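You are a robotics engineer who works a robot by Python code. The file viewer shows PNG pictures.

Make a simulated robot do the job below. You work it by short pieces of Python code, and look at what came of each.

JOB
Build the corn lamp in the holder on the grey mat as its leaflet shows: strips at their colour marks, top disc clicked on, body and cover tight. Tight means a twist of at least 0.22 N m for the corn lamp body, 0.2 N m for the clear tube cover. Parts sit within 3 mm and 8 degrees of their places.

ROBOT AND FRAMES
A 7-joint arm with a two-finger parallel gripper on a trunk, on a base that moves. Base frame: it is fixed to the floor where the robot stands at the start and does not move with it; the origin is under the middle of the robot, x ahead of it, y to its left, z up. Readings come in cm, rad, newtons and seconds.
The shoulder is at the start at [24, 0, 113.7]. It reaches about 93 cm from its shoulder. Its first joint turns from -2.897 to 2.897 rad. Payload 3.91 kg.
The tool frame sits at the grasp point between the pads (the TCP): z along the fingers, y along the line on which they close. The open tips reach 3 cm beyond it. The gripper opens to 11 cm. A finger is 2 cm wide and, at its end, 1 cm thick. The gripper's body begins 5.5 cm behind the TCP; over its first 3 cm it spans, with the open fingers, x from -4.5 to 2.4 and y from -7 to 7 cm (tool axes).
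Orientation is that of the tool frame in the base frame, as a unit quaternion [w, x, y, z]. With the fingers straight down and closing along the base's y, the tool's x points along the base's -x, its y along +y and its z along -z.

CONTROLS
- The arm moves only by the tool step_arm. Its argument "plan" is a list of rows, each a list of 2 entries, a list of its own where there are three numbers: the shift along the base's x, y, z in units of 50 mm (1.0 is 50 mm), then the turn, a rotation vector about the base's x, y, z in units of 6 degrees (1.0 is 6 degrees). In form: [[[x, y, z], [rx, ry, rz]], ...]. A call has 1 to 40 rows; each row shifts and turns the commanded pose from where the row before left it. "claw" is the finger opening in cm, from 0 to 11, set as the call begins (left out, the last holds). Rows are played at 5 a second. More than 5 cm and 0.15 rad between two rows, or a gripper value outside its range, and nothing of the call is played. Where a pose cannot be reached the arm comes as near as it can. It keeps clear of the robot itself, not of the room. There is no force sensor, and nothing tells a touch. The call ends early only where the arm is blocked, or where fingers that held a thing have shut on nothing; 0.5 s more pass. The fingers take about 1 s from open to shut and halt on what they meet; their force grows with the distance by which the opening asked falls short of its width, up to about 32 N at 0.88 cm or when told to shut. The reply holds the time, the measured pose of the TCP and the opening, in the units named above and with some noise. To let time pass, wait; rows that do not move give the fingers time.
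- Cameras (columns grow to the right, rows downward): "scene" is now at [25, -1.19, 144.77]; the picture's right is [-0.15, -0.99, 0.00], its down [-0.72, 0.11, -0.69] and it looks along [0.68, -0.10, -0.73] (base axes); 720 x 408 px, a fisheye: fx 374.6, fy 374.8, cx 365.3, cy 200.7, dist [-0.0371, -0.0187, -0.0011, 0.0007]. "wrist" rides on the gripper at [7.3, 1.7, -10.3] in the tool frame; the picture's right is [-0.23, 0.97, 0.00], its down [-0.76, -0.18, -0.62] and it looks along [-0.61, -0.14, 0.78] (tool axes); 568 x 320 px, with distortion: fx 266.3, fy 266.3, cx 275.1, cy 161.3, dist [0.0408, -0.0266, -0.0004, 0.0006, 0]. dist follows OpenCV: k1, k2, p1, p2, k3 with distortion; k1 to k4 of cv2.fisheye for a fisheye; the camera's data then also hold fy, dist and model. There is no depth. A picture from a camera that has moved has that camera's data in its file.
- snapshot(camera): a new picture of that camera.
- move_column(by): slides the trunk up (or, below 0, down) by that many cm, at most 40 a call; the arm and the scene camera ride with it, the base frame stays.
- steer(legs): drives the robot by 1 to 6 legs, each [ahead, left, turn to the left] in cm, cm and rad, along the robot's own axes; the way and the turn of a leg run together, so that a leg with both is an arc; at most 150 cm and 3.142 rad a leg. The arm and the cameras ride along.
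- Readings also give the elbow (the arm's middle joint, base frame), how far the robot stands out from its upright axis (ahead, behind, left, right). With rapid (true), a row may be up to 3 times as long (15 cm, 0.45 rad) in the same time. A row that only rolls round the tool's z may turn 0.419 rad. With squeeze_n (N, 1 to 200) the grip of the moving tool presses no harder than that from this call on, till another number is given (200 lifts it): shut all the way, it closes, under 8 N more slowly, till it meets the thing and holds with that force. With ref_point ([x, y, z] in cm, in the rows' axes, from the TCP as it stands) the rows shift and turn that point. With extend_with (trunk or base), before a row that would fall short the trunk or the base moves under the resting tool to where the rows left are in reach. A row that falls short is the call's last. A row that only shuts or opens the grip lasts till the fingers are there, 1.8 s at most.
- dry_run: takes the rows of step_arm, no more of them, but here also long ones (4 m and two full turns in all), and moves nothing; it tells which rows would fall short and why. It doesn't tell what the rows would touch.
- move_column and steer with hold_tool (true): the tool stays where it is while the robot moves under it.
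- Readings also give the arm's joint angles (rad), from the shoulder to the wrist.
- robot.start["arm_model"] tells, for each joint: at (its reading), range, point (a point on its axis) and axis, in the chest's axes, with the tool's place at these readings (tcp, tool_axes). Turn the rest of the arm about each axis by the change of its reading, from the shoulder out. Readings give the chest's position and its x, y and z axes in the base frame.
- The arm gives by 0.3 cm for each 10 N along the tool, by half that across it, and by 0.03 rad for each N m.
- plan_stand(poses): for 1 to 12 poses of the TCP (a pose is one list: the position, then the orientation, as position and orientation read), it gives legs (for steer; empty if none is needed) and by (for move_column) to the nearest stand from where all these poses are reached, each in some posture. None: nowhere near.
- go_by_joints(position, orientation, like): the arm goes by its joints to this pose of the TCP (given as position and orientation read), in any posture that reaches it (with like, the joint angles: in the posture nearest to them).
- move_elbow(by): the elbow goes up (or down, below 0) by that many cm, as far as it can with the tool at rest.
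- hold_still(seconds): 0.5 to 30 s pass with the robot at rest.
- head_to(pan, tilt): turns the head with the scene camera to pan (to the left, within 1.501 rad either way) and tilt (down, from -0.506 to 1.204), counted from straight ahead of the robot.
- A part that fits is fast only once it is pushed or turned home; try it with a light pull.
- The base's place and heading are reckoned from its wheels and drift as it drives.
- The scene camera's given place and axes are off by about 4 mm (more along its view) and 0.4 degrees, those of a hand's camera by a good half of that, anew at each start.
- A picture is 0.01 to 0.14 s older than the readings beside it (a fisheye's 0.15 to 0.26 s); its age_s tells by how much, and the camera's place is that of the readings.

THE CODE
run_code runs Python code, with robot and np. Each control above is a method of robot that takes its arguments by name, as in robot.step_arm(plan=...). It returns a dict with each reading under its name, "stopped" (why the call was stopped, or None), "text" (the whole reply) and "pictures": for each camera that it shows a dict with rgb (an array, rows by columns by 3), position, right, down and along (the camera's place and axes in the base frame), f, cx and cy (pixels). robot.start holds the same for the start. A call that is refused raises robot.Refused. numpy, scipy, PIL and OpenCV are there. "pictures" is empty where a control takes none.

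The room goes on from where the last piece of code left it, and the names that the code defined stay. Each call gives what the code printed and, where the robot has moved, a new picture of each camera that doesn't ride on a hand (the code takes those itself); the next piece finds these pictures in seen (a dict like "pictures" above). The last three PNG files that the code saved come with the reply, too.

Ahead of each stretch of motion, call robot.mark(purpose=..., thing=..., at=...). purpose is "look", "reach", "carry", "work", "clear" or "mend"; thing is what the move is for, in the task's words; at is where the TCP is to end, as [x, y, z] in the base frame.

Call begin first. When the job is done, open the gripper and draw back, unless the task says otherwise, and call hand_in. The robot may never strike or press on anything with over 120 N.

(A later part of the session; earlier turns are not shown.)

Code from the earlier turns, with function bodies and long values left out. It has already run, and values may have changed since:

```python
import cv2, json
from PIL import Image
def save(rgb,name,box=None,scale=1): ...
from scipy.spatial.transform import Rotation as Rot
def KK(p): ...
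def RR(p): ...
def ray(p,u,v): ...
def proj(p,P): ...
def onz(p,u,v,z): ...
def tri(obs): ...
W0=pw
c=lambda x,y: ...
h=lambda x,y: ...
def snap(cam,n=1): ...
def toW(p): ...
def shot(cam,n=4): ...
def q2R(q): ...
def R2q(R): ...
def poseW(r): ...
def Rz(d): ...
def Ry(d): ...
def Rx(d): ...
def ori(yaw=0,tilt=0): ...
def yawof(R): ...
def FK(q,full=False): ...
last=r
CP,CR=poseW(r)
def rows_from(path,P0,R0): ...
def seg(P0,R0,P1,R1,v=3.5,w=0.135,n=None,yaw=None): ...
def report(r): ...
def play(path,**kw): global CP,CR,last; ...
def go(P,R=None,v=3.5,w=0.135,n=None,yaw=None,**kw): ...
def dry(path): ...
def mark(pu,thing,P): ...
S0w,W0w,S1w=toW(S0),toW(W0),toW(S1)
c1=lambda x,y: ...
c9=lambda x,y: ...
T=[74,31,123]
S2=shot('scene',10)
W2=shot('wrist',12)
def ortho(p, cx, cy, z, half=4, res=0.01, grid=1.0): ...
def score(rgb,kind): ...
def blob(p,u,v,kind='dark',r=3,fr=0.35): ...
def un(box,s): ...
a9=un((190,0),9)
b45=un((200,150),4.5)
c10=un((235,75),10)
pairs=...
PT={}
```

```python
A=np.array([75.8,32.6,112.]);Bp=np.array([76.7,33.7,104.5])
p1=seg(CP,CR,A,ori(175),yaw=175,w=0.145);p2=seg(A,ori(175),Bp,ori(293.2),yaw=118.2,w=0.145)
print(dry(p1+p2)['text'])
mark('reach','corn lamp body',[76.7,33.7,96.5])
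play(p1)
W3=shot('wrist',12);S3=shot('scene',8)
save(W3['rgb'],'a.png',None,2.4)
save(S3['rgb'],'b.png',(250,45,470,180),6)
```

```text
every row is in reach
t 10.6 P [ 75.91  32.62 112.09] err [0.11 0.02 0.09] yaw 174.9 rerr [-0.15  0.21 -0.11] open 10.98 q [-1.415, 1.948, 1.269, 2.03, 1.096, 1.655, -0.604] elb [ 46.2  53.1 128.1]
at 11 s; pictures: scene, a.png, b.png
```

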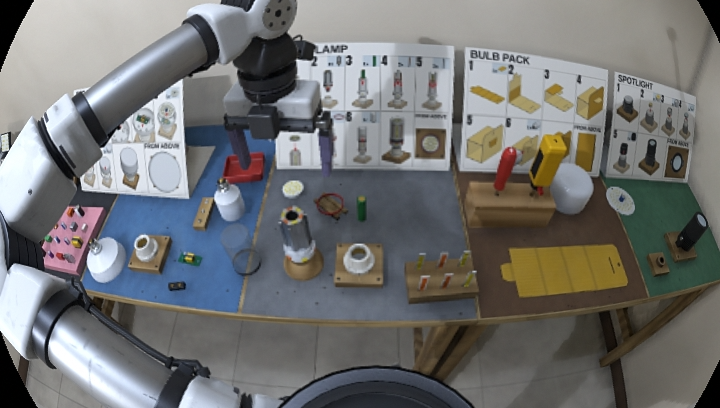

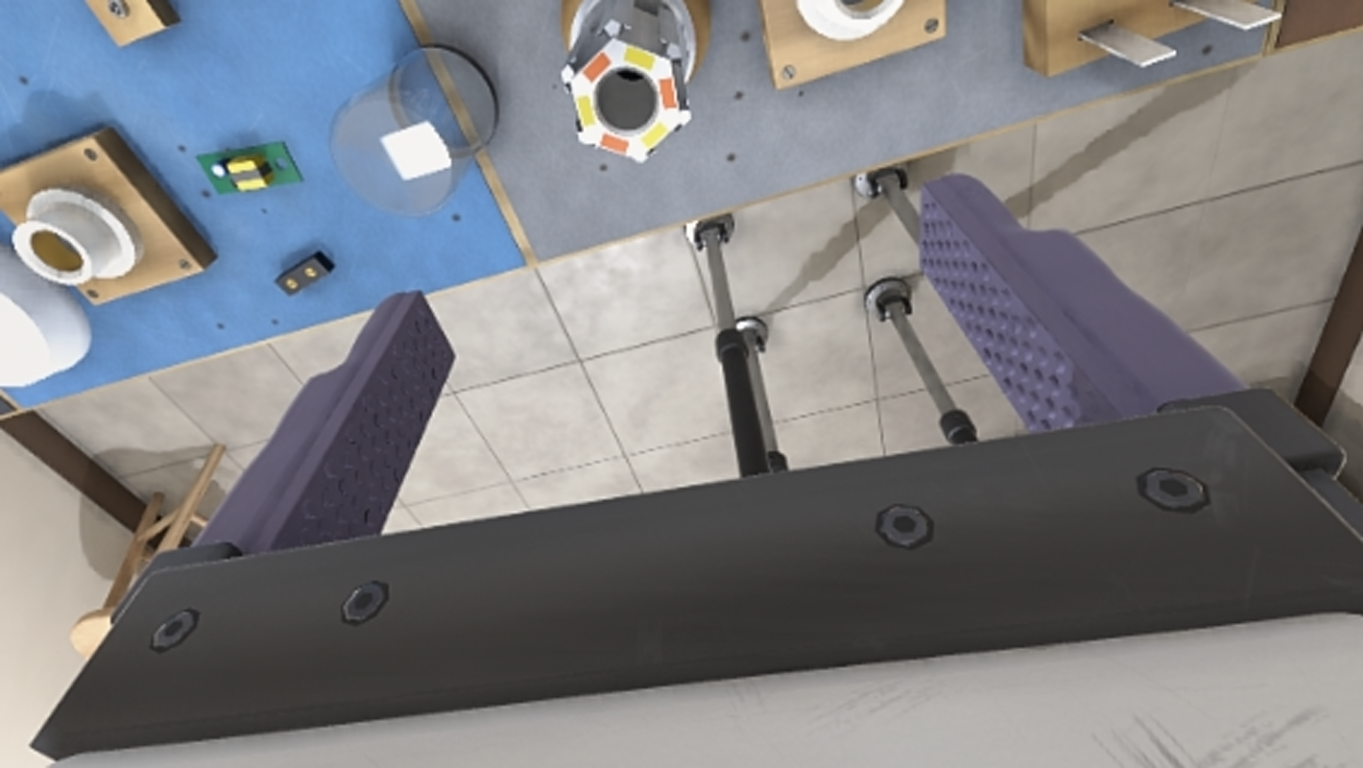

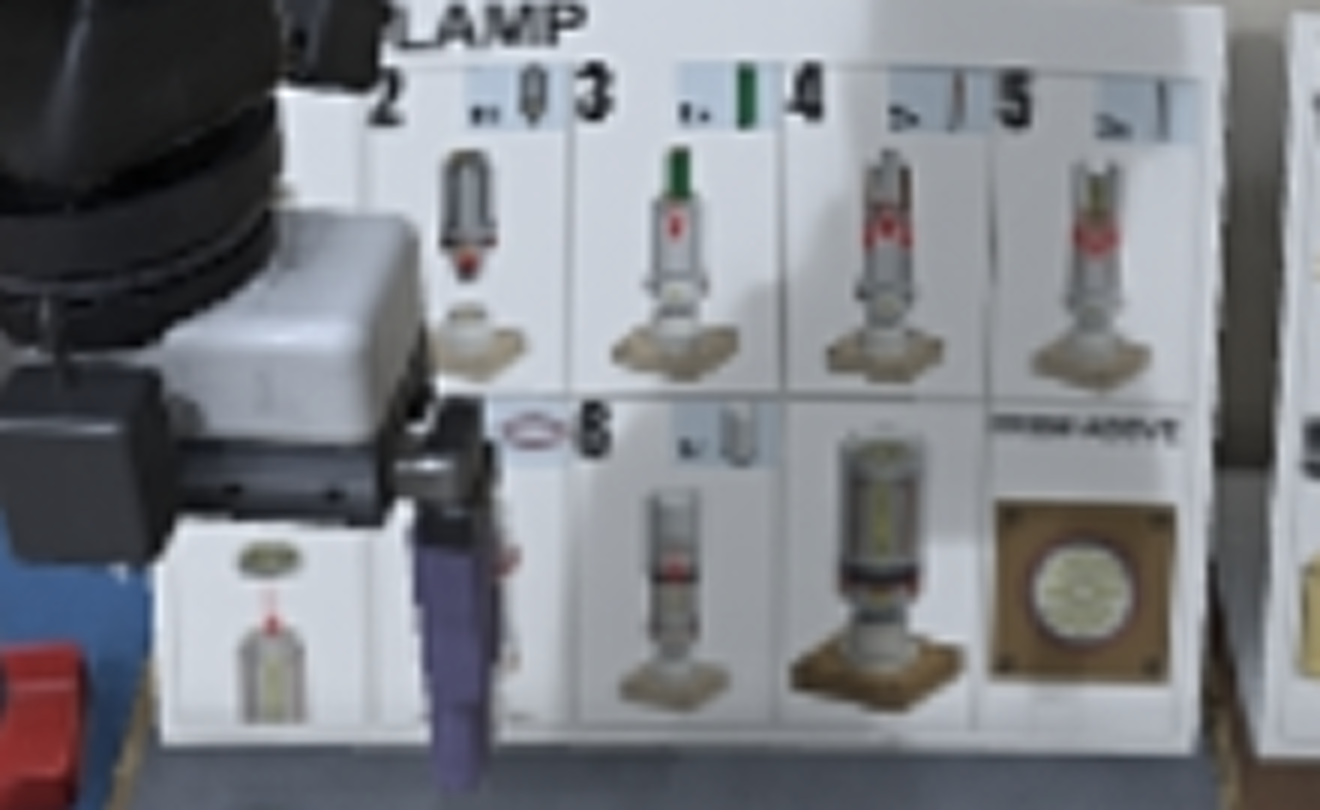

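```python
u24=un((0,0),2.4)
OBS={'W2':{},'S2':{},'W3':{}};KIND={}
for k,(s_,w_,kind) in pairs.items():
    OBS['S2'][k]=blob(S2,*s_,kind,3.2);OBS['W2'][k]=blob(W2,*w_,kind,5.5 if kind=='col' else 3.5);KIND[k]=kind
for k,xy in {'sNR':(932,24),'m1':(745,36),'yNR':(654,136),'oNL':(614,143),'yL':(586,110),'oFL':(596,67),'yFR':(639,58),'oR':(668,93)}.items():
    OBS['W3'][k]=blob(W3,*u24(*xy),KIND[k],8 if KIND[k]=='col' else 5)
    X,e=tri([(W2,*OBS['W2'][k]),(W3,*OBS['W3'][k])]);print(k,X,e);PT[k]=X
MK=['yNR','oNL','yL','oFL','yFR','oR']
C=np.mean([PT[k] for k in MK],0);print(C,[(round(np.degrees(np.arctan2(*(PT[k]-C)[1::-1])),1),round(np.linalg.norm(PT[k]-C),2)) for k in MK])
Bp=np.array([C[0],C[1],C[2]+5.5])
play(seg(CP,CR,Bp,ori(293.2),yaw=118.2,w=0.145),claw=8)
W4=shot('wrist',12)
save(W4['rgb'],'a.png',None,2.4)
```

```text
sNR [72.19 18.35 82.41] [0.23, 0.23]
m1 [74.43 27.87 79.99] [0.15, 0.15]
yNR [75.55 33.06 96.25] [0.12, 0.12]
oNL [75.74 34.64 96.24] [0.08, 0.08]
yL [77.21 35.27 96.16] [0.09, 0.09]
oFL [78.5  34.31 96.11] [0.1, 0.1]
yFR [78.29 32.72 96.16] [0.11, 0.11]
oR [76.82 32.1  96.18] [0.12, 0.12]
[77.018 33.683 96.183] [(np.float64(-157.0), np.float64(1.6)), (np.float64(143.2), np.float64(1.6)), (np.float64(83.1), np.float64(1.6)), (np.float64(22.9), np.float64(1.61)), (np.float64(-37.1), np.float64(1.6)), (np.float64(-97.1), np.float64(1.6))]
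t 14.1 P [ 77.03  33.84 101.63] err [ 0.01  0.16 -0.05] yaw -66.8 rerr [-0.32  0.13 -0.03] open 7.99 q [-1.405, 1.951, 1.548, 2.096, 1.223, 1.401, -2.644] elb [ 47.2  53.3 127.1]
at 14 s; pictures: scene, a.png
```

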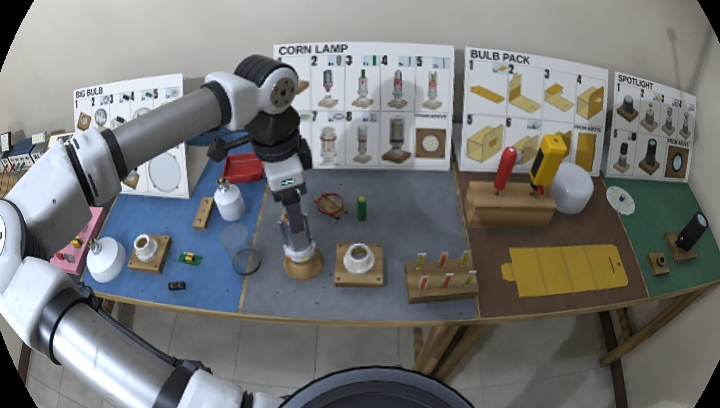

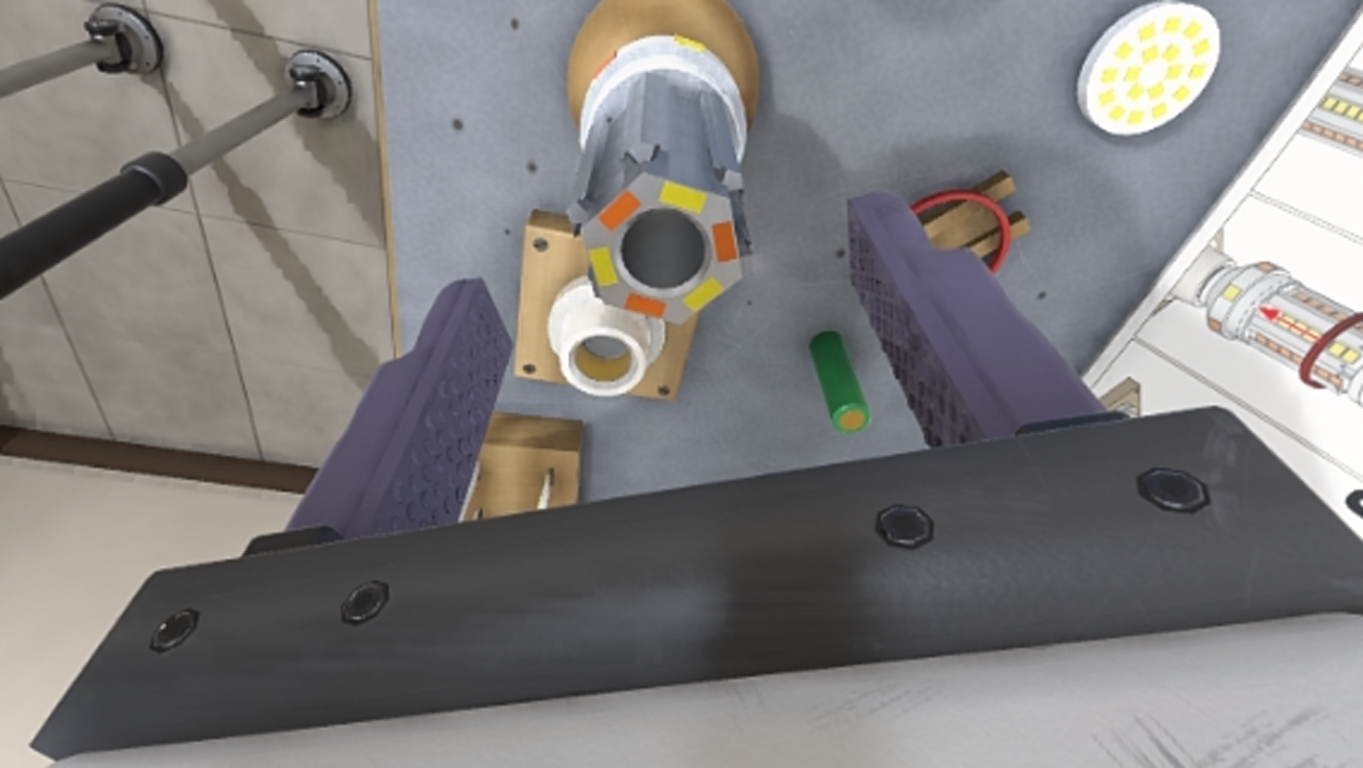

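```python
from scipy.optimize import least_squares
VIEW={'W2':W2,'S2':S2,'W3':W3,'W4':W4};OBS['W4']={}
def add(vn,f,d,kind='dark',r=4.5):
    for k,xy in d.items(): OBS[vn][k]=blob(VIEW[vn],*f(*xy),kind,r);KIND[k]=kind
add('W4',u24,{'yNR':(602,267),'oNL':(619,209),'yL':(684,196),'oFL':(724,243),'yFR':(704,294),'oR':(646,305)},'col',12)
add('W4',u24,{'gtop':(851,419)},'col',8)
add('W4',u24,{'sNL':(541,244),'sNR':(529,369),'sFR':(663,390),'m2':(840,253),'m3':(1042,295),'m4':(458,124),'m5':(514,23),'m6':(531,167)},r=4)
add('W3',u24,{'sNL':(789,72),'m4':(731,157),'m5':(603,167),'m6':(738,95),'m7':(1207,49),'m8':(456,217)})
add('S2',b45,{'sNL':(624,579),'m4':(526,690),'m5':(349,643),'m6':(561,620),'m7':(1174,737),'m8':(124,633)},r=2.6)
add('W2',a9,{'sNL':(503,8)},r=3); del OBS['W2']['sNL']
def corr(p,x):
    q=dict(p);R=RR(p);q['position']=p['position']+R@x[:3];R2=R@Rot.from_rotvec(x[3:6]).as_matrix()
    q['right'],q['down'],q['along']=R2.T;return q
XW=np.zeros(6);XS=np.zeros(6)
def BA(extra=None,verbose=True):
    global XW,XS,XV
    names=[k for k in KIND if sum(k in OBS[v] for v in OBS)>=2];vs=[v for v in OBS if v[0]=='W']
    P0=np.array([tri([(VIEW[v],*OBS[v][k]) for v in OBS if k in OBS[v]])[0] for k in names])
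    def f(x,det=False):
        xw,xs=x[:6],x[6:12];xv=x[12:12+6*len(vs)].reshape(-1,6);P=dict(zip(names,x[12+6*len(vs):].reshape(-1,3)))
        res=[xw[:3]/0.25,xw[3:]/0.0045,xs[:3]/np.array([.4,.4,.7]),xs[3:]/0.007,(xv[:,:3]/0.02).ravel(),(xv[:,3:]/0.0007).ravel()]
        for v in OBS:
            ks=[k for k in OBS[v] if k in P]
            if not ks: continue
            q=corr(corr(VIEW[v],xw),xv[vs.index(v)]) if v[0]=='W' else corr(VIEW[v],xs)
            e=proj(q,[P[k] for k in ks])-np.array([OBS[v][k] for k in ks]);res.append(e.ravel()/0.3)
            if det: print(v,'rms',np.sqrt((e**2).mean()).round(2),'max',ks[np.abs(e).max(1).argmax()],np.abs(e).max().round(2))
        ms=[P[k][2] for k in names if k[0]=='m'];res.append((np.array(ms)-np.mean(ms))/0.03)
        ms=[P[k][2] for k in names if k in('sNL','sNR','sFL','sFR')];res.append((np.array(ms)-np.mean(ms))/0.03)
        if extra: res.append(extra(xw,P))
        return np.concatenate(res)
    s=least_squares(f,np.r_[XW,XS,np.zeros(6*len(vs)),P0.ravel()],loss='soft_l1',f_scale=2,x_scale='jac')
    sd=np.sqrt(np.diag(np.linalg.inv(s.jac.T@s.jac)))
    XW,XS=s.x[:6],s.x[6:12];XV=dict(zip(vs,s.x[12:12+6*len(vs)].reshape(-1,6)))
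    f(s.x,True);print('XW',XW[:3],np.degrees(XW[3:]),'sd',sd[:3],np.degrees(sd[3:6]));print('XS',XS[:3],np.degrees(XS[3:]),'cost',s.cost)
    for k,P,e in zip(names,s.x[12+6*len(vs):].reshape(-1,3),sd[12+6*len(vs):].reshape(-1,3)):
        PT[k]=P
        if verbose: print(k,P,e)
BA()
print(XV)
C=np.mean([PT[k] for k in MK],0);print('body',C,[(round(np.degrees(np.arctan2(*(PT[k]-C)[1::-1])),1),round(np.linalg.norm(PT[k]-C),3)) for k in MK])
print('holder',np.mean([PT[k] for k in ('sNL','sNR','sFL','sFR')],0))
save(W4['rgb'],'a.png',(210,0,330,175),7)
```

```text
W2 rms 0.29 max m2 1.26
S2 rms 0.68 max m5 3.26
W3 rms 0.9 max m5 3.4
W4 rms 6.18 max m5 33.34
XW [-0.1    0.063  0.243] [-0.293  0.061  0.028] sd [0.039 0.16  0.207] [0.09  0.137 0.165]
XS [-0.382 -0.373 -0.551] [-0.299  0.043  0.23 ] cost 348.45045858256657
sNR [72.387 18.953 84.405] [0.061 0.066 0.293]
sFR [79.823 18.814 84.421] [0.064 0.076 0.294]
sFL [79.978 26.181 84.411] [0.058 0.057 0.295]
m1 [74.533 28.043 82.309] [0.038 0.042 0.302]
m2 [87.997 27.594 82.308] [0.175 0.08  0.302]
m3 [98.5   27.06  82.311] [0.116 0.096 0.302]
gtop [88.433 22.092 88.723] [0.085 0.085 0.293]
yNR [75.601 32.973 97.496] [0.024 0.025 0.268]
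oNL [75.818 34.483 97.489] [0.023 0.025 0.269]
yL [77.22  35.071 97.476] [0.025 0.025 0.27 ]
oFL [78.449 34.152 97.478] [0.028 0.026 0.269]
yFR [78.252 32.641 97.517] [0.026 0.026 0.268]
oR [76.847 32.045 97.518] [0.023 0.026 0.267]
sNL [72.547 26.378 84.404] [0.044 0.046 0.294]
m4 [68.344 30.426 82.305] [0.053 0.045 0.301]
m5 [70.564 37.507 82.318] [0.058 0.484 0.302]
m6 [71.687 29.128 82.306] [0.043 0.041 0.301]
m7 [65.712  3.772 82.311] [0.125 0.131 0.302]
m8 [70.193 48.514 82.304] [0.078 0.089 0.302]
{'W2': array([-0.009,  0.01 ,  0.002, -0.   , -0.001, -0.   ]), 'W3': array([ 0.006, -0.002,  0.012, -0.   ,  0.   ,  0.   ]), 'W4': array([ 0.002, -0.007, -0.013,  0.   ,  0.   ,  0.   ])}
body [77.031 33.561 97.496] [(np.float64(-157.7), np.float64(1.546)), (np.float64(142.8), np.float64(1.524)), (np.float64(82.9), np.float64(1.522)), (np.float64(22.7), np.float64(1.536)), (np.float64(-37.0), np.float64(1.529)), (np.float64(-96.9), np.float64(1.527))]
holder [76.184 22.582 84.41 ]
at 14 s; pictures: a.png
```

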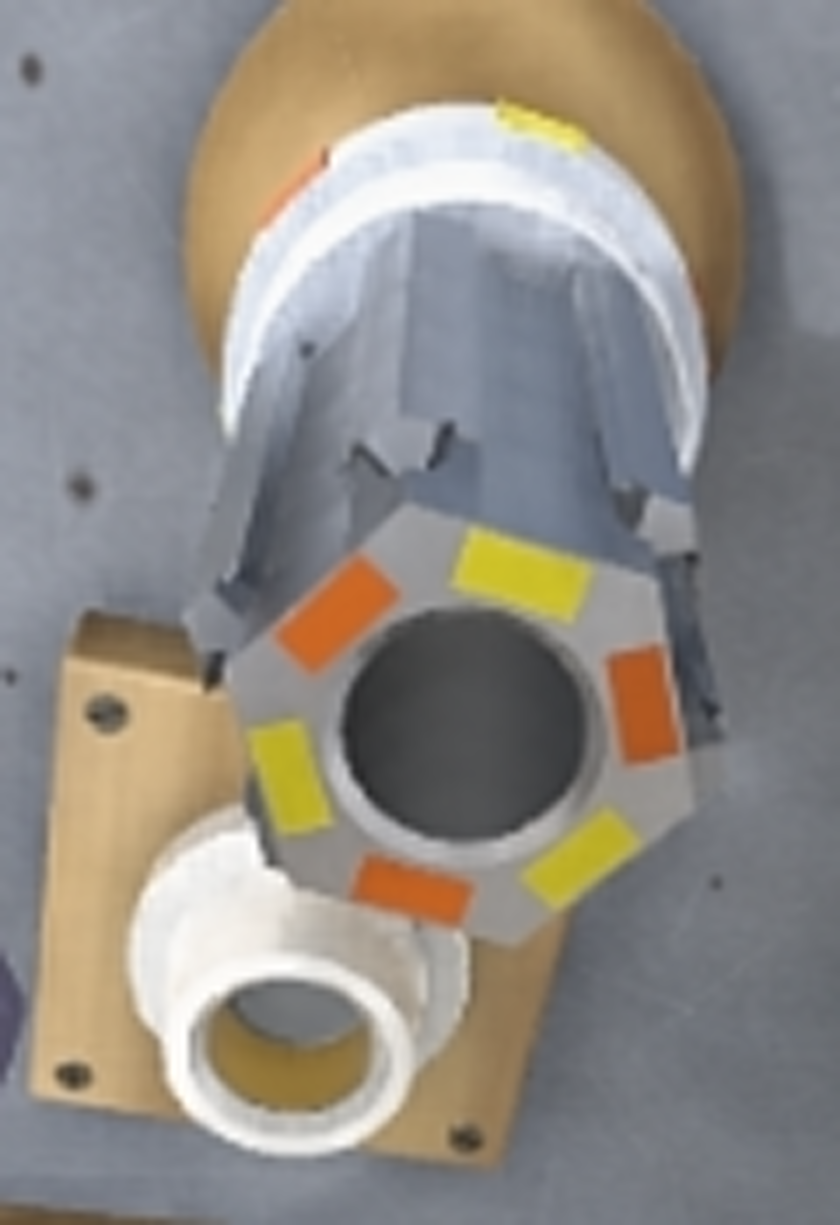

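```python
OBS['W4']['m9']=OBS['W4'].pop('m5');KIND['m9']='dark'
add('S2',b45,{'m9':(426,637)},r=2.2);add('W3',u24,{'m9':(0,0)}) if False else None
OBS['S2'].pop('m2')
BA(verbose=False)
C=np.mean([PT[k] for k in MK],0);print('body',C,[(round(float(np.degrees(np.arctan2(*(PT[k]-C)[1::-1]))),1),round(float(np.linalg.norm(PT[k]-C)),3)) for k in MK])
HC=np.mean([PT[k] for k in ('sNL','sNR','sFL','sFR')],0);print('holder',HC,'mat',PT['m1'],'g',PT['gtop'])
def cw(p): return corr(p,XW)
def cs(p): return corr(p,XS)
def V(n): return corr(cw(VIEW[n]),XV[n]) if n[0]=='W' else cs(VIEW[n])
def circ(c,r,n=72): a=np.linspace(0,2*np.pi,n,endpoint=False);return np.array(c,float)+r*np.stack([np.cos(a),np.sin(a),0*a],1)
def over(p,box,s,sets,cols=[(255,0,0),(0,255,0),(0,0,255),(255,0,255),(0,255,255),(255,128,0)]):
    box=[max(0,int(box[0])),max(0,int(box[1])),int(box[2]),int(box[3])]
    im=cv2.resize(np.ascontiguousarray(p['rgb'][box[1]:box[3],box[0]:box[2]]),None,fx=s,fy=s,interpolation=cv2.INTER_CUBIC)
    for i,P in enumerate(sets):
        for u,v in proj(p,P): cv2.circle(im,(int(round((u-box[0]+.5)*s-.5)),int(round((v-box[1]+.5)*s-.5))),1,cols[i%len(cols)],-1)
    return im
def side(*ims):
    H=max(i.shape[0] for i in ims);return np.hstack([np.pad(i,((0,H-i.shape[0]),(0,4),(0,0))) for i in ims])
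def out(im,n): Image.fromarray(im).save(n)
out(side(ortho(V('W2'),HC[0],HC[1],87.6,3),ortho(V('W4'),HC[0],HC[1],87.6,3)),'a.png')
out(side(*[ortho(V(n),C[0],C[1],96.3,2.7,0.011) for n in('W2','W3','W4')]),'b.png')
# nominal mount
MP=np.array([7.3,1.7,-10.3]);
Ms=[];
for i in range(1):
    P,R=poseW(last);print('mount',R.T@(W4['position']-P),(R.T@RR(W4)).T)
P,R=np.array(robot.start['position']),q2R(robot.start['orientation']);print(R.T@(W0['position']-P),(R.T@RR(W0)).T)
out(np.vstack([side(over(W3,(140,105,210,165),9,[]),over(W3,(370,60,440,120),9,[])),side(over(W4,(160,105,230,165),9,[]),over(W4,(340,70,410,130),9,[]))]),'c.png')
```

```text
W2 rms 0.88 max m2 4.22
S2 rms 0.11 max oNL 0.25
W3 rms 0.09 max sNR 0.19
W4 rms 0.15 max m2 0.7
XW [-0.116  0.097  0.289] [-0.284  0.113 -0.024] sd [0.039 0.165 0.213] [0.087 0.137 0.165]
XS [-0.416 -0.408 -0.479] [-0.264  0.03   0.224] cost 42.32927192206498
body [77.022 33.569 97.625] [(-157.6, 1.535), (142.8, 1.512), (83.0, 1.512), (22.8, 1.524), (-36.9, 1.518), (-96.8, 1.517)]
holder [76.195 22.632 84.567] mat [74.537 28.074 82.485] g [88.387 22.152 88.854]
mount [  7.076   1.637 -10.467] [[-0.223  0.975  0.001]
 [-0.764 -0.175 -0.621]
 [-0.606 -0.139  0.783]]
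[  7.3    1.77 -10.43] [[-0.227  0.974 -0.   ]
 [-0.761 -0.178 -0.623]
 [-0.607 -0.141  0.782]]
at 14 s; pictures: a.png, b.png, c.png
```

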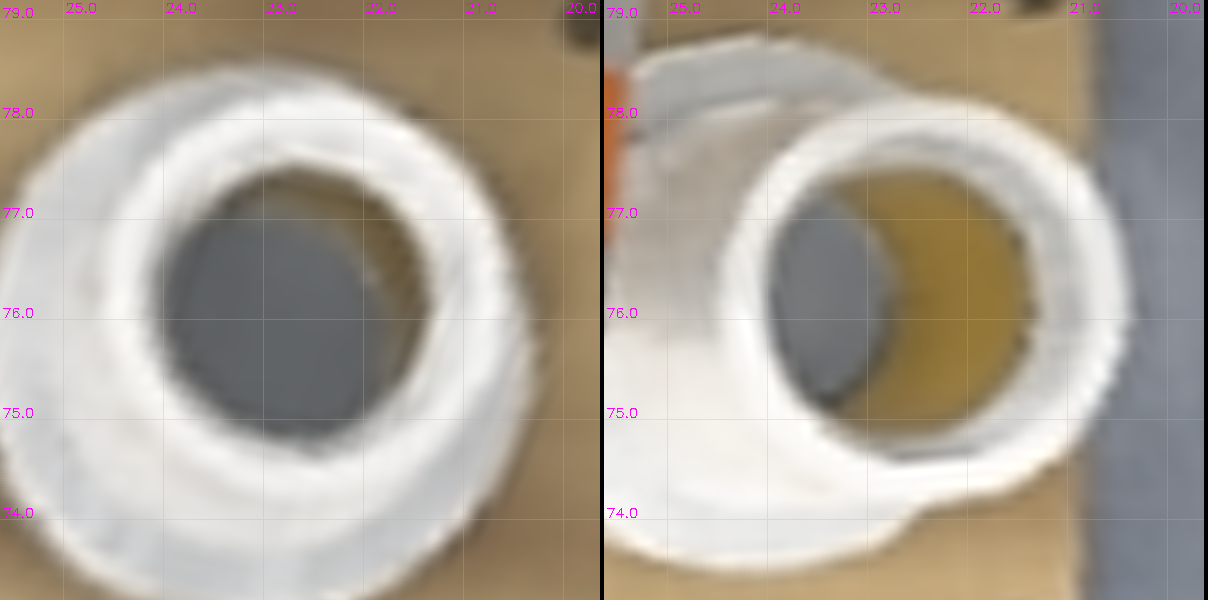

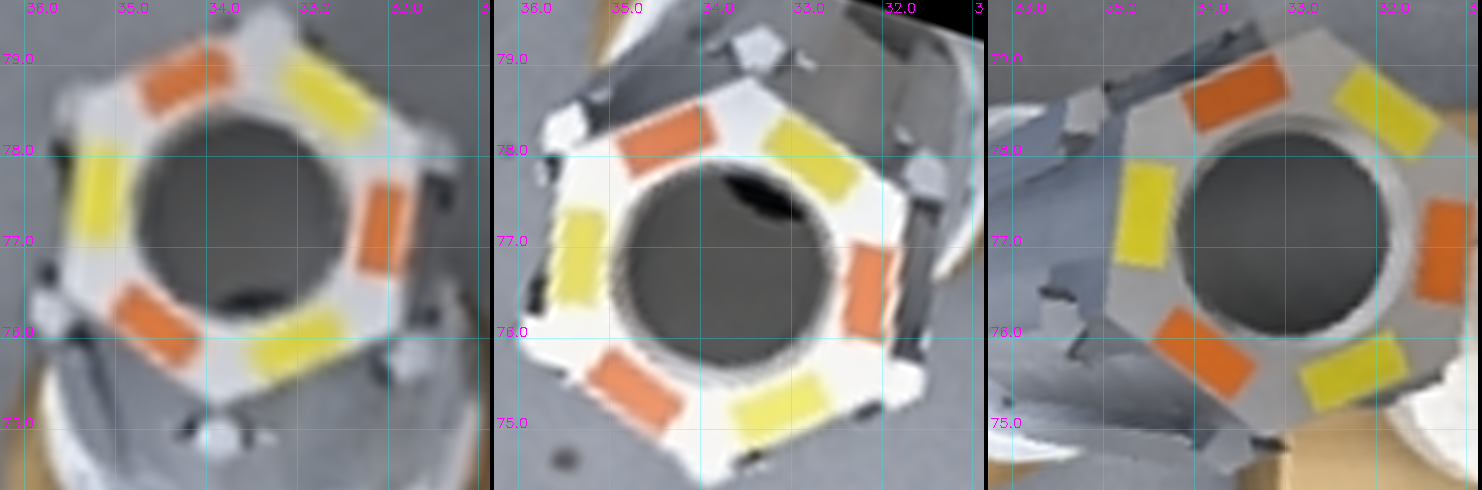

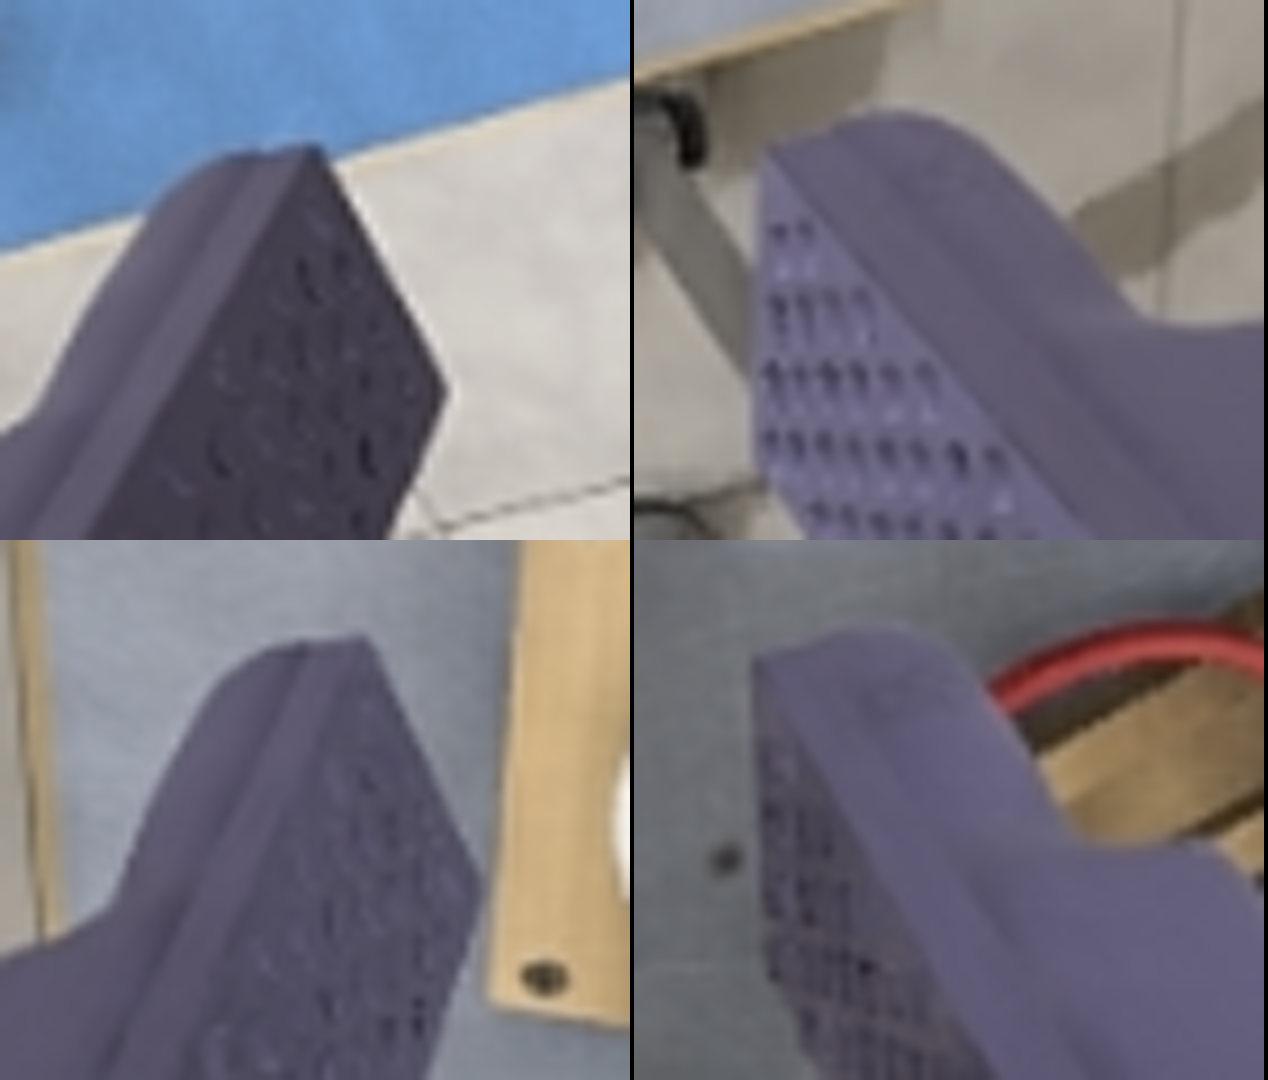

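```python
for i in range(4):
    r=robot.snapshot(camera='wrist');q=r['pictures']['wrist'];print(q['position'],q['right'].tolist(),q['along'].tolist())
print(r.keys())
cmd={'W2':(np.array([74,31,123.]),ori(0)),'W3':(A,ori(175)),'W4':(Bp,ori(293.2))}
for n,(P,R) in cmd.items():
    p_=VIEW[n];print(n,R.T@(p_['position']-P),(R.T@RR(p_)).T.round(4).tolist())
OBS['W2'].pop('m2');BA(verbose=False)
MR=(q2R(robot.start['orientation']).T@RR(W0));U,_,Vt=np.linalg.svd(MR);MR=U@Vt
def toolcam(p):
    q=dict(p);q['position']=MP.copy();q['right'],q['down'],q['along']=MR.T;return corr(q,XW)
FT=[(un((140,105),9)(318,143),-5.49),(un((140,105),9)(449,390),-5.49),(un((370,60),9)(762-634,150),5.49),(un((370,60),9)(753-634,458),5.49),
(un((160,105),9)(365,634-540),-3.995),(un((160,105),9)(484,888-540),-3.995),(un((340,70),9)(755-634,655-540),3.995),(un((340,70),9)(765-634,970-540),3.995)]
tc=toolcam(W4)
for (u,v),y in FT:
    o,d=ray(tc,u,v);print(y,o+d*(y-o[1])/d[1],onz(tc,u,v,3.0))
```

```text
[ 85.58  10.1  112.06] [0.9802, -0.1983, -0.0038] [-0.1269, -0.6124, -0.7803]
[ 85.58  10.1  112.06] [0.9802, -0.1983, -0.0038] [-0.1269, -0.6124, -0.7803]
[ 85.58  10.1  112.06] [0.9802, -0.1983, -0.0038] [-0.1269, -0.6124, -0.7803]
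[ 85.58  10.1  112.06] [0.9802, -0.1983, -0.0038] [-0.1269, -0.6124, -0.7803]
dict_keys(['stopped', 'text', 'taken', 'pictures'])
W2 [  7.18    1.574 -10.43 ] [[-0.2268, 0.974, -0.0003], [-0.7622, -0.1776, -0.6225], [-0.6063, -0.141, 0.7826]]
W3 [  7.471   1.66  -10.43 ] [[-0.2282, 0.9736, -0.0049], [-0.7611, -0.1815, -0.6227], [-0.6071, -0.1384, 0.7824]]
W4 [  7.26    1.753 -10.377] [[-0.2236, 0.9747, 0.0038], [-0.7611, -0.1722, -0.6254], [-0.6089, -0.1427, 0.7803]]
W2 rms 0.08 max yNR 0.2
S2 rms 0.11 max oNL 0.25
W3 rms 0.09 max yNR 0.19
W4 rms 0.08 max yNR 0.26
XW [-0.119  0.101  0.295] [-0.297  0.129 -0.045] sd [0.039 0.166 0.214] [0.087 0.137 0.166]
XS [-0.429 -0.44  -0.416] [-0.272  0.022  0.198] cost 8.583042271372545
-5.49 [ 1.022 -5.49   2.719] [ 0.89  -5.644  3.   ]
-5.49 [-0.867 -5.49   2.697] [-1.054 -5.656  3.   ]
5.49 [1.147 5.49  2.372] [0.85  5.689 3.   ]
5.49 [-0.709  5.49   2.369] [-1.102  5.69   3.   ]
-3.995 [ 1.052 -3.995  2.674] [ 0.899 -4.135  3.   ]
-3.995 [-0.867 -3.995  2.699] [-1.053 -4.124  3.   ]
3.995 [1.327 3.995 2.06 ] [0.885 4.185 3.   ]
3.995 [-0.661  3.995  2.18 ] [-1.176  4.16   3.   ]
at 14 s; pictures: none, as the robot has not moved
```

```python
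S4=shot('scene',8)
for p_ in (S1w,S2,S3,S4): print(p_['position'],p_['along'].round(4).tolist())
def fing(xw,P,det=False):
    q=dict(W4);q['position']=MP.copy();q['right'],q['down'],q['along']=MR.T;q=corr(q,xw)
    A_=[];b_=[]
    for i,((u,v),y) in enumerate(FT):
        o,d=ray(q,u,v);M=np.eye(3)-np.outer(d,d)
        J=np.array([[1 if i%2==0 else -1,0,0,1,0],[0,np.sign(y),0,0,1],[0,0,1,0,0]],float)
        A_.append(M@J/0.03);b_.append(M@(o-np.array([0,y,0]))/0.03)
    A_.append(np.array([[0,1/.03,0,0,0],[0,0,0,1/.04,0],[0,0,0,0,1/.04]]));b_.append(np.zeros(3))
    A_=np.vstack(A_);b_=np.concatenate(b_);x=np.linalg.lstsq(A_,b_,rcond=None)[0]
    if det: print('halfw,dy,ztip,ox,oy',x)
    return A_@x-b_
BA(fing,False);fing(XW,None,True)
C=np.mean([PT[k] for k in MK],0);print('body',C,[(round(float(np.degrees(np.arctan2(*(PT[k]-C)[1::-1]))),1),round(float(np.linalg.norm(PT[k]-C)),3),round(float(PT[k][2]),2)) for k in MK])
HC=np.mean([PT[k] for k in ('sNL','sNR','sFL','sFR')],0);print('holder',HC,'mat',PT['m1'],'g',PT['gtop'])
ZM=PT['m1'][2]
sets=[circ([C[0],C[1],C[2]-7.5],2.6),circ([C[0],C[1],C[2]-9],2.75),circ([C[0],C[1],ZM],3.7),circ([HC[0],HC[1],ZM+5.3],2.0)]
out(side(over(V('W4'),(210,0,330,175),6,sets),over(V('S2'),(268,198,392,295),7,sets)),'a.png')
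out(side(over(V('W2'),(200,0,330,70),7,sets),over(V('W3'),(225,0,305,70),7,sets)),'b.png')
```

```text
[ 38.827  20.942 144.48 ] [0.6597, 0.0008, -0.7515]
[ 38.799  20.931 144.54 ] [0.6598, 0.0009, -0.7514]
[ 38.851  20.962 144.44 ] [0.6595, 0.0007, -0.7517]
[ 38.82  20.96 144.4 ] [0.6597, 0.0008, -0.7515]
W2 rms 0.07 max yNR 0.19
S2 rms 0.1 max sFR 0.26
W3 rms 0.09 max sNR 0.21
W4 rms 0.08 max yNR 0.22
XW [-0.158  0.135  0.356] [-0.247  0.268 -0.206] sd [0.03  0.173 0.221] [0.079 0.09  0.096]
XS [-0.392 -0.575 -0.241] [-0.344 -0.059  0.036] cost 13.814240918187942
halfw,dy,ztip,ox,oy [0.963 0.037 2.692 0.028 0.034]
body [77.008 33.572 97.731] [(-157.3, 1.524, 97.72), (143.0, 1.501, 97.73), (83.2, 1.501, 97.73), (23.0, 1.512, 97.72), (-36.7, 1.508, 97.74), (-96.6, 1.507, 97.74)]
holder [76.235 22.677 84.692] mat [74.56  28.09  82.617] g [88.364 22.248 88.958]
at 14 s; pictures: a.png, b.png
```

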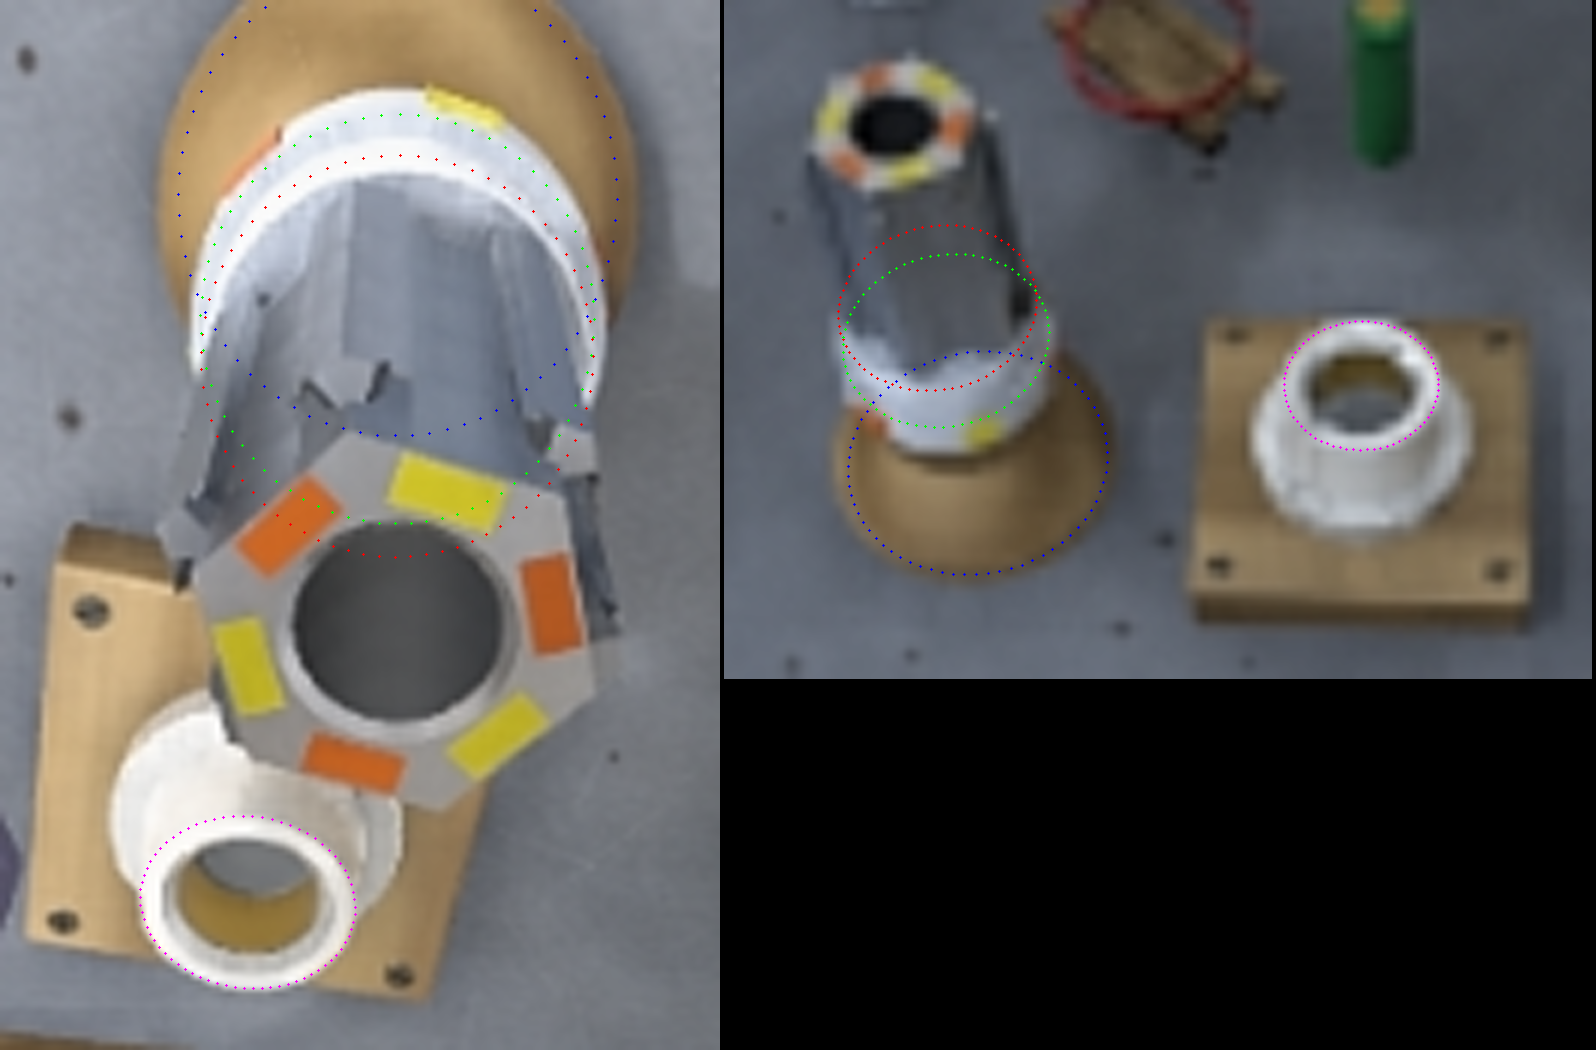

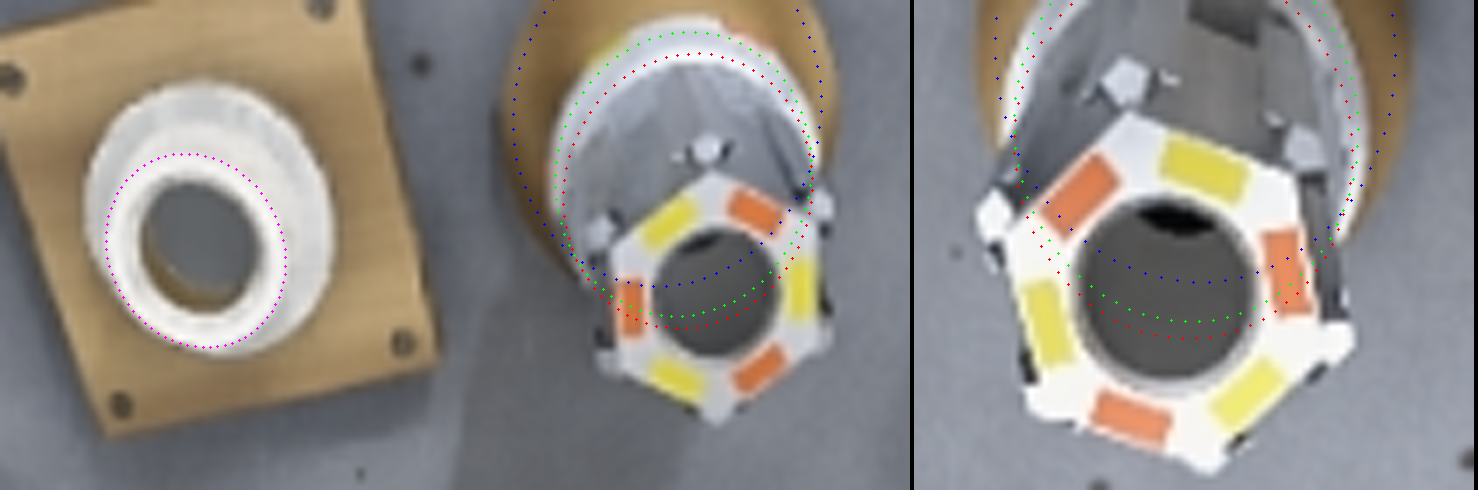

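```python
def tcpc(p):
    R=RR(p)@MR.T;return p['position']-R@MP,R
LOG=[]
def look(n=8,name=None):
    p=shot('wrist',n);P,R=tcpc(p);Pm,Rm=poseW(last)
    print(' cam-TCP',P.round(2),'err',(P-CP).round(2),'rerr',np.degrees(Rot.from_matrix(R@CR.T).as_rotvec()).round(2))
    LOG.append((CP.copy(),CR.copy(),P,R,Pm,Rm));p['CP']=CP.copy();p['CR']=CR.copy()
    if name: VIEW[name]=p
    return p
def grip(claw,sq=None):
    kw={'claw':claw}
    if sq: kw['squeeze_n']=sq
    return play([(CP,CR)],**kw)
T=[C[0]-0.07,C[1]-0.04,95.2]
mark('reach','corn lamp body',T)
go(T,ori(293.1),v=1.7,claw=6)
W5=look(8,'W5')
OBS['W5']={k:blob(W5,*proj(cw(W5),PT[k])[0],'col',18) for k in MK}
Pt,Rt=tcpc(W5);zt=Pt[2]-C[2]
m5=np.array([onz(toolcam(W5),*OBS['W5'][k],zt) for k in MK]);print(m5,m5.mean(0))
save(W5['rgb'],'a.png',None,2)
```

```text
t 15.5 P [76.97 33.49 95.22] err [ 0.04 -0.05  0.02] yaw -66.8 rerr [-0.32  0.13  0.07] open 6.02 q [-1.368, 1.871, 1.684, 2.126, 1.363, 1.319, -2.691] elb [ 48.3  54.  123.9]  
 cam-TCP [77.13 33.59 95.36] err [0.19 0.06 0.16] rerr [-0.19  0.2   0.15]
[[ 0.161 -1.637 -2.37 ]
 [ 1.443 -0.752 -2.37 ]
 [ 1.434  0.705 -2.37 ]
 [ 0.136  1.474 -2.37 ]
 [-1.075  0.813 -2.37 ]
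 [-1.085 -0.872 -2.37 ]] [ 0.169 -0.045 -2.37 ]
at 15 s; pictures: scene, a.png
```

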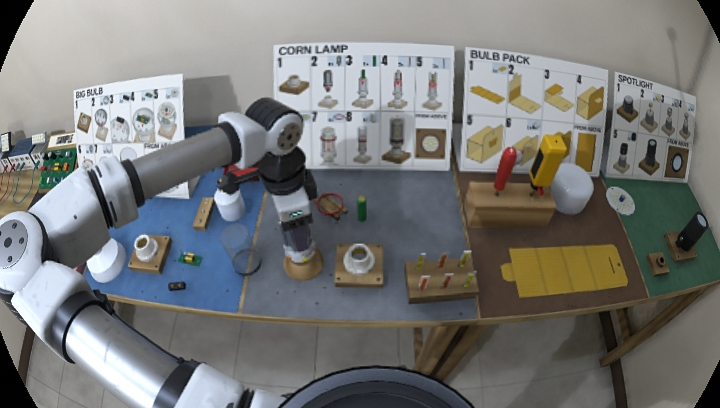

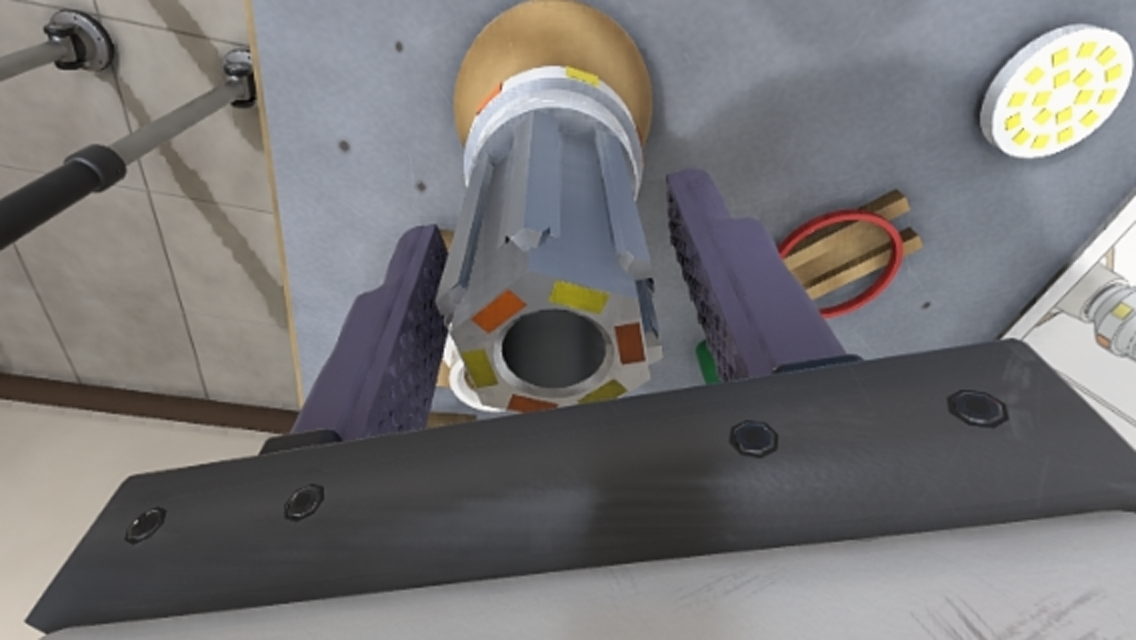

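```python
from scipy.ndimage import map_coordinates,gaussian_filter
def edges(p,sc,P,Nn,rng=3,sign=-1):
    # P: 3D edge points, Nn: 3D outward normals; sign -1: score falls outward
    uv=proj(p,P);d=proj(p,P+0.02*Nn)-uv
    t=proj(p,P+0.02*np.cross(Nn,p.get('up',np.array([0,0,1.]))))-uv
    n=np.stack([t[:,1],-t[:,0]],1);n/=np.linalg.norm(n,axis=1)[:,None];n*=np.sign((n*d).sum(1))[:,None]
    s=np.arange(-rng,rng+.01,0.1);xy=uv[:,None]+s[None,:,None]*n[:,None]
    val=map_coordinates(sc,[xy[...,1],xy[...,0]],order=3,mode='nearest')
    g=np.gradient(val,axis=1)*10;g=np.abs(g) if sign==0 else g*sign
    i=g.argmax(1);ok=(i>0)&(i<len(s)-1)&(uv[:,1]>2)&(uv[:,0]>2)&(uv[:,0]<sc.shape[1]-3)
    if sc.shape[1]==568: ok&=uv[:,1]<238-(uv[:,0]-65)*0.1545-4
    return uv+s[i][:,None]*n,n,g.max(1)*ok
def efit(views,model,x0,kind,sign=-1,rngs=(5,3,2),thr=6,prior=None,sig=0.6):
    x=np.array(x0,float);scs=[gaussian_filter(kind(p['rgb'].astype(float)) if callable(kind) else score(p['rgb'],kind),sig) for p in views]
    for rng in rngs:
        P,Nn=model(x);E=[edges(p,sc,P,Nn,rng,sign) for p,sc in zip(views,scs)]
        def f(x):
            P,_=model(x);r=[(((proj(p,P)-e)*n).sum(1))[g>thr] for p,(e,n,g) in zip(views,E)]
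            if prior is not None: r.append((x-x0)/np.array(prior)*0.3)
            return np.concatenate(r)
        s=least_squares(f,x,loss='cauchy',f_scale=0.4);x=s.x
    return x,len(s.fun),round(float(np.median(np.abs(s.fun))),2)
def marks(c,ang,r0=1.27,r1=1.74,hl=0.53):
    P=[];Nn=[]
    for k in range(6):
        a=np.radians(ang+60*k);e=np.array([np.cos(a),np.sin(a),0]);t=np.array([-e[1],e[0],0])
        for s in np.linspace(-.7,.7,6): P+=[c+e*r1+t*s*hl,c+e*r0+t*s*hl];Nn+=[e,-e]
        for s in (.35,.5,.65): P+=[c+e*(r0+(r1-r0)*s)+t*hl,c+e*(r0+(r1-r0)*s)-t*hl];Nn+=[t,-t]
    return np.array(P),np.array(Nn)
x,n,m=efit([V('W3'),V('W4')],lambda x:marks(x[:3],x[3],*x[4:7]),[*C,23.1,1.27,1.74,.53],'col');print(x,n,m);MD=x[4:7]
for vn in('W3','W4','W5'):
    print(vn,efit([cw(VIEW[vn])],lambda x:marks(x[:3],x[3],*MD),[*C,23.1],'col'))
print('tool',efit([toolcam(W5)],lambda x:marks(x[:3],x[3],*MD),[0.1,0,-2.37,30],'col'))
OBS['W5']={}
for k in ('m3','m4','m6','m9'): OBS['W5'][k]=blob(W5,*proj(cw(W5),PT[k])[0],'dark',5);print(k,np.array(OBS['W5'][k])-proj(cw(W5),PT[k])[0])
out(side(ortho(V('W4'),C[0],C[1],96.5,2.7,0.008,0.5),ortho(cw(W5),C[0],C[1],96.5,2.7,0.008,0.5)),'a.png')
save(W5['rgb'],'b.png',(210,25,345,215),6)
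```

```text
[77.014 33.58  97.762 23.154  1.272  1.739  0.495] 216 0.1
W3 (array([77.019, 33.578, 97.819, 23.148]), 108, 0.1)
W4 (array([77.016, 33.571, 97.748, 23.165]), 108, 0.1)
W5 (array([77.064, 33.693, 97.727, 23.155]), 90, 0.1)
tool (array([ 0.112, -0.028, -2.361, 30.212]), 90, 0.1)
m3 [ 0.867 -0.908]
m4 [ 0.393 -1.376]
m6 [ 0.484 -1.275]
m9 [ 0.561 -1.668]
at 15 s; pictures: a.png, b.png
```

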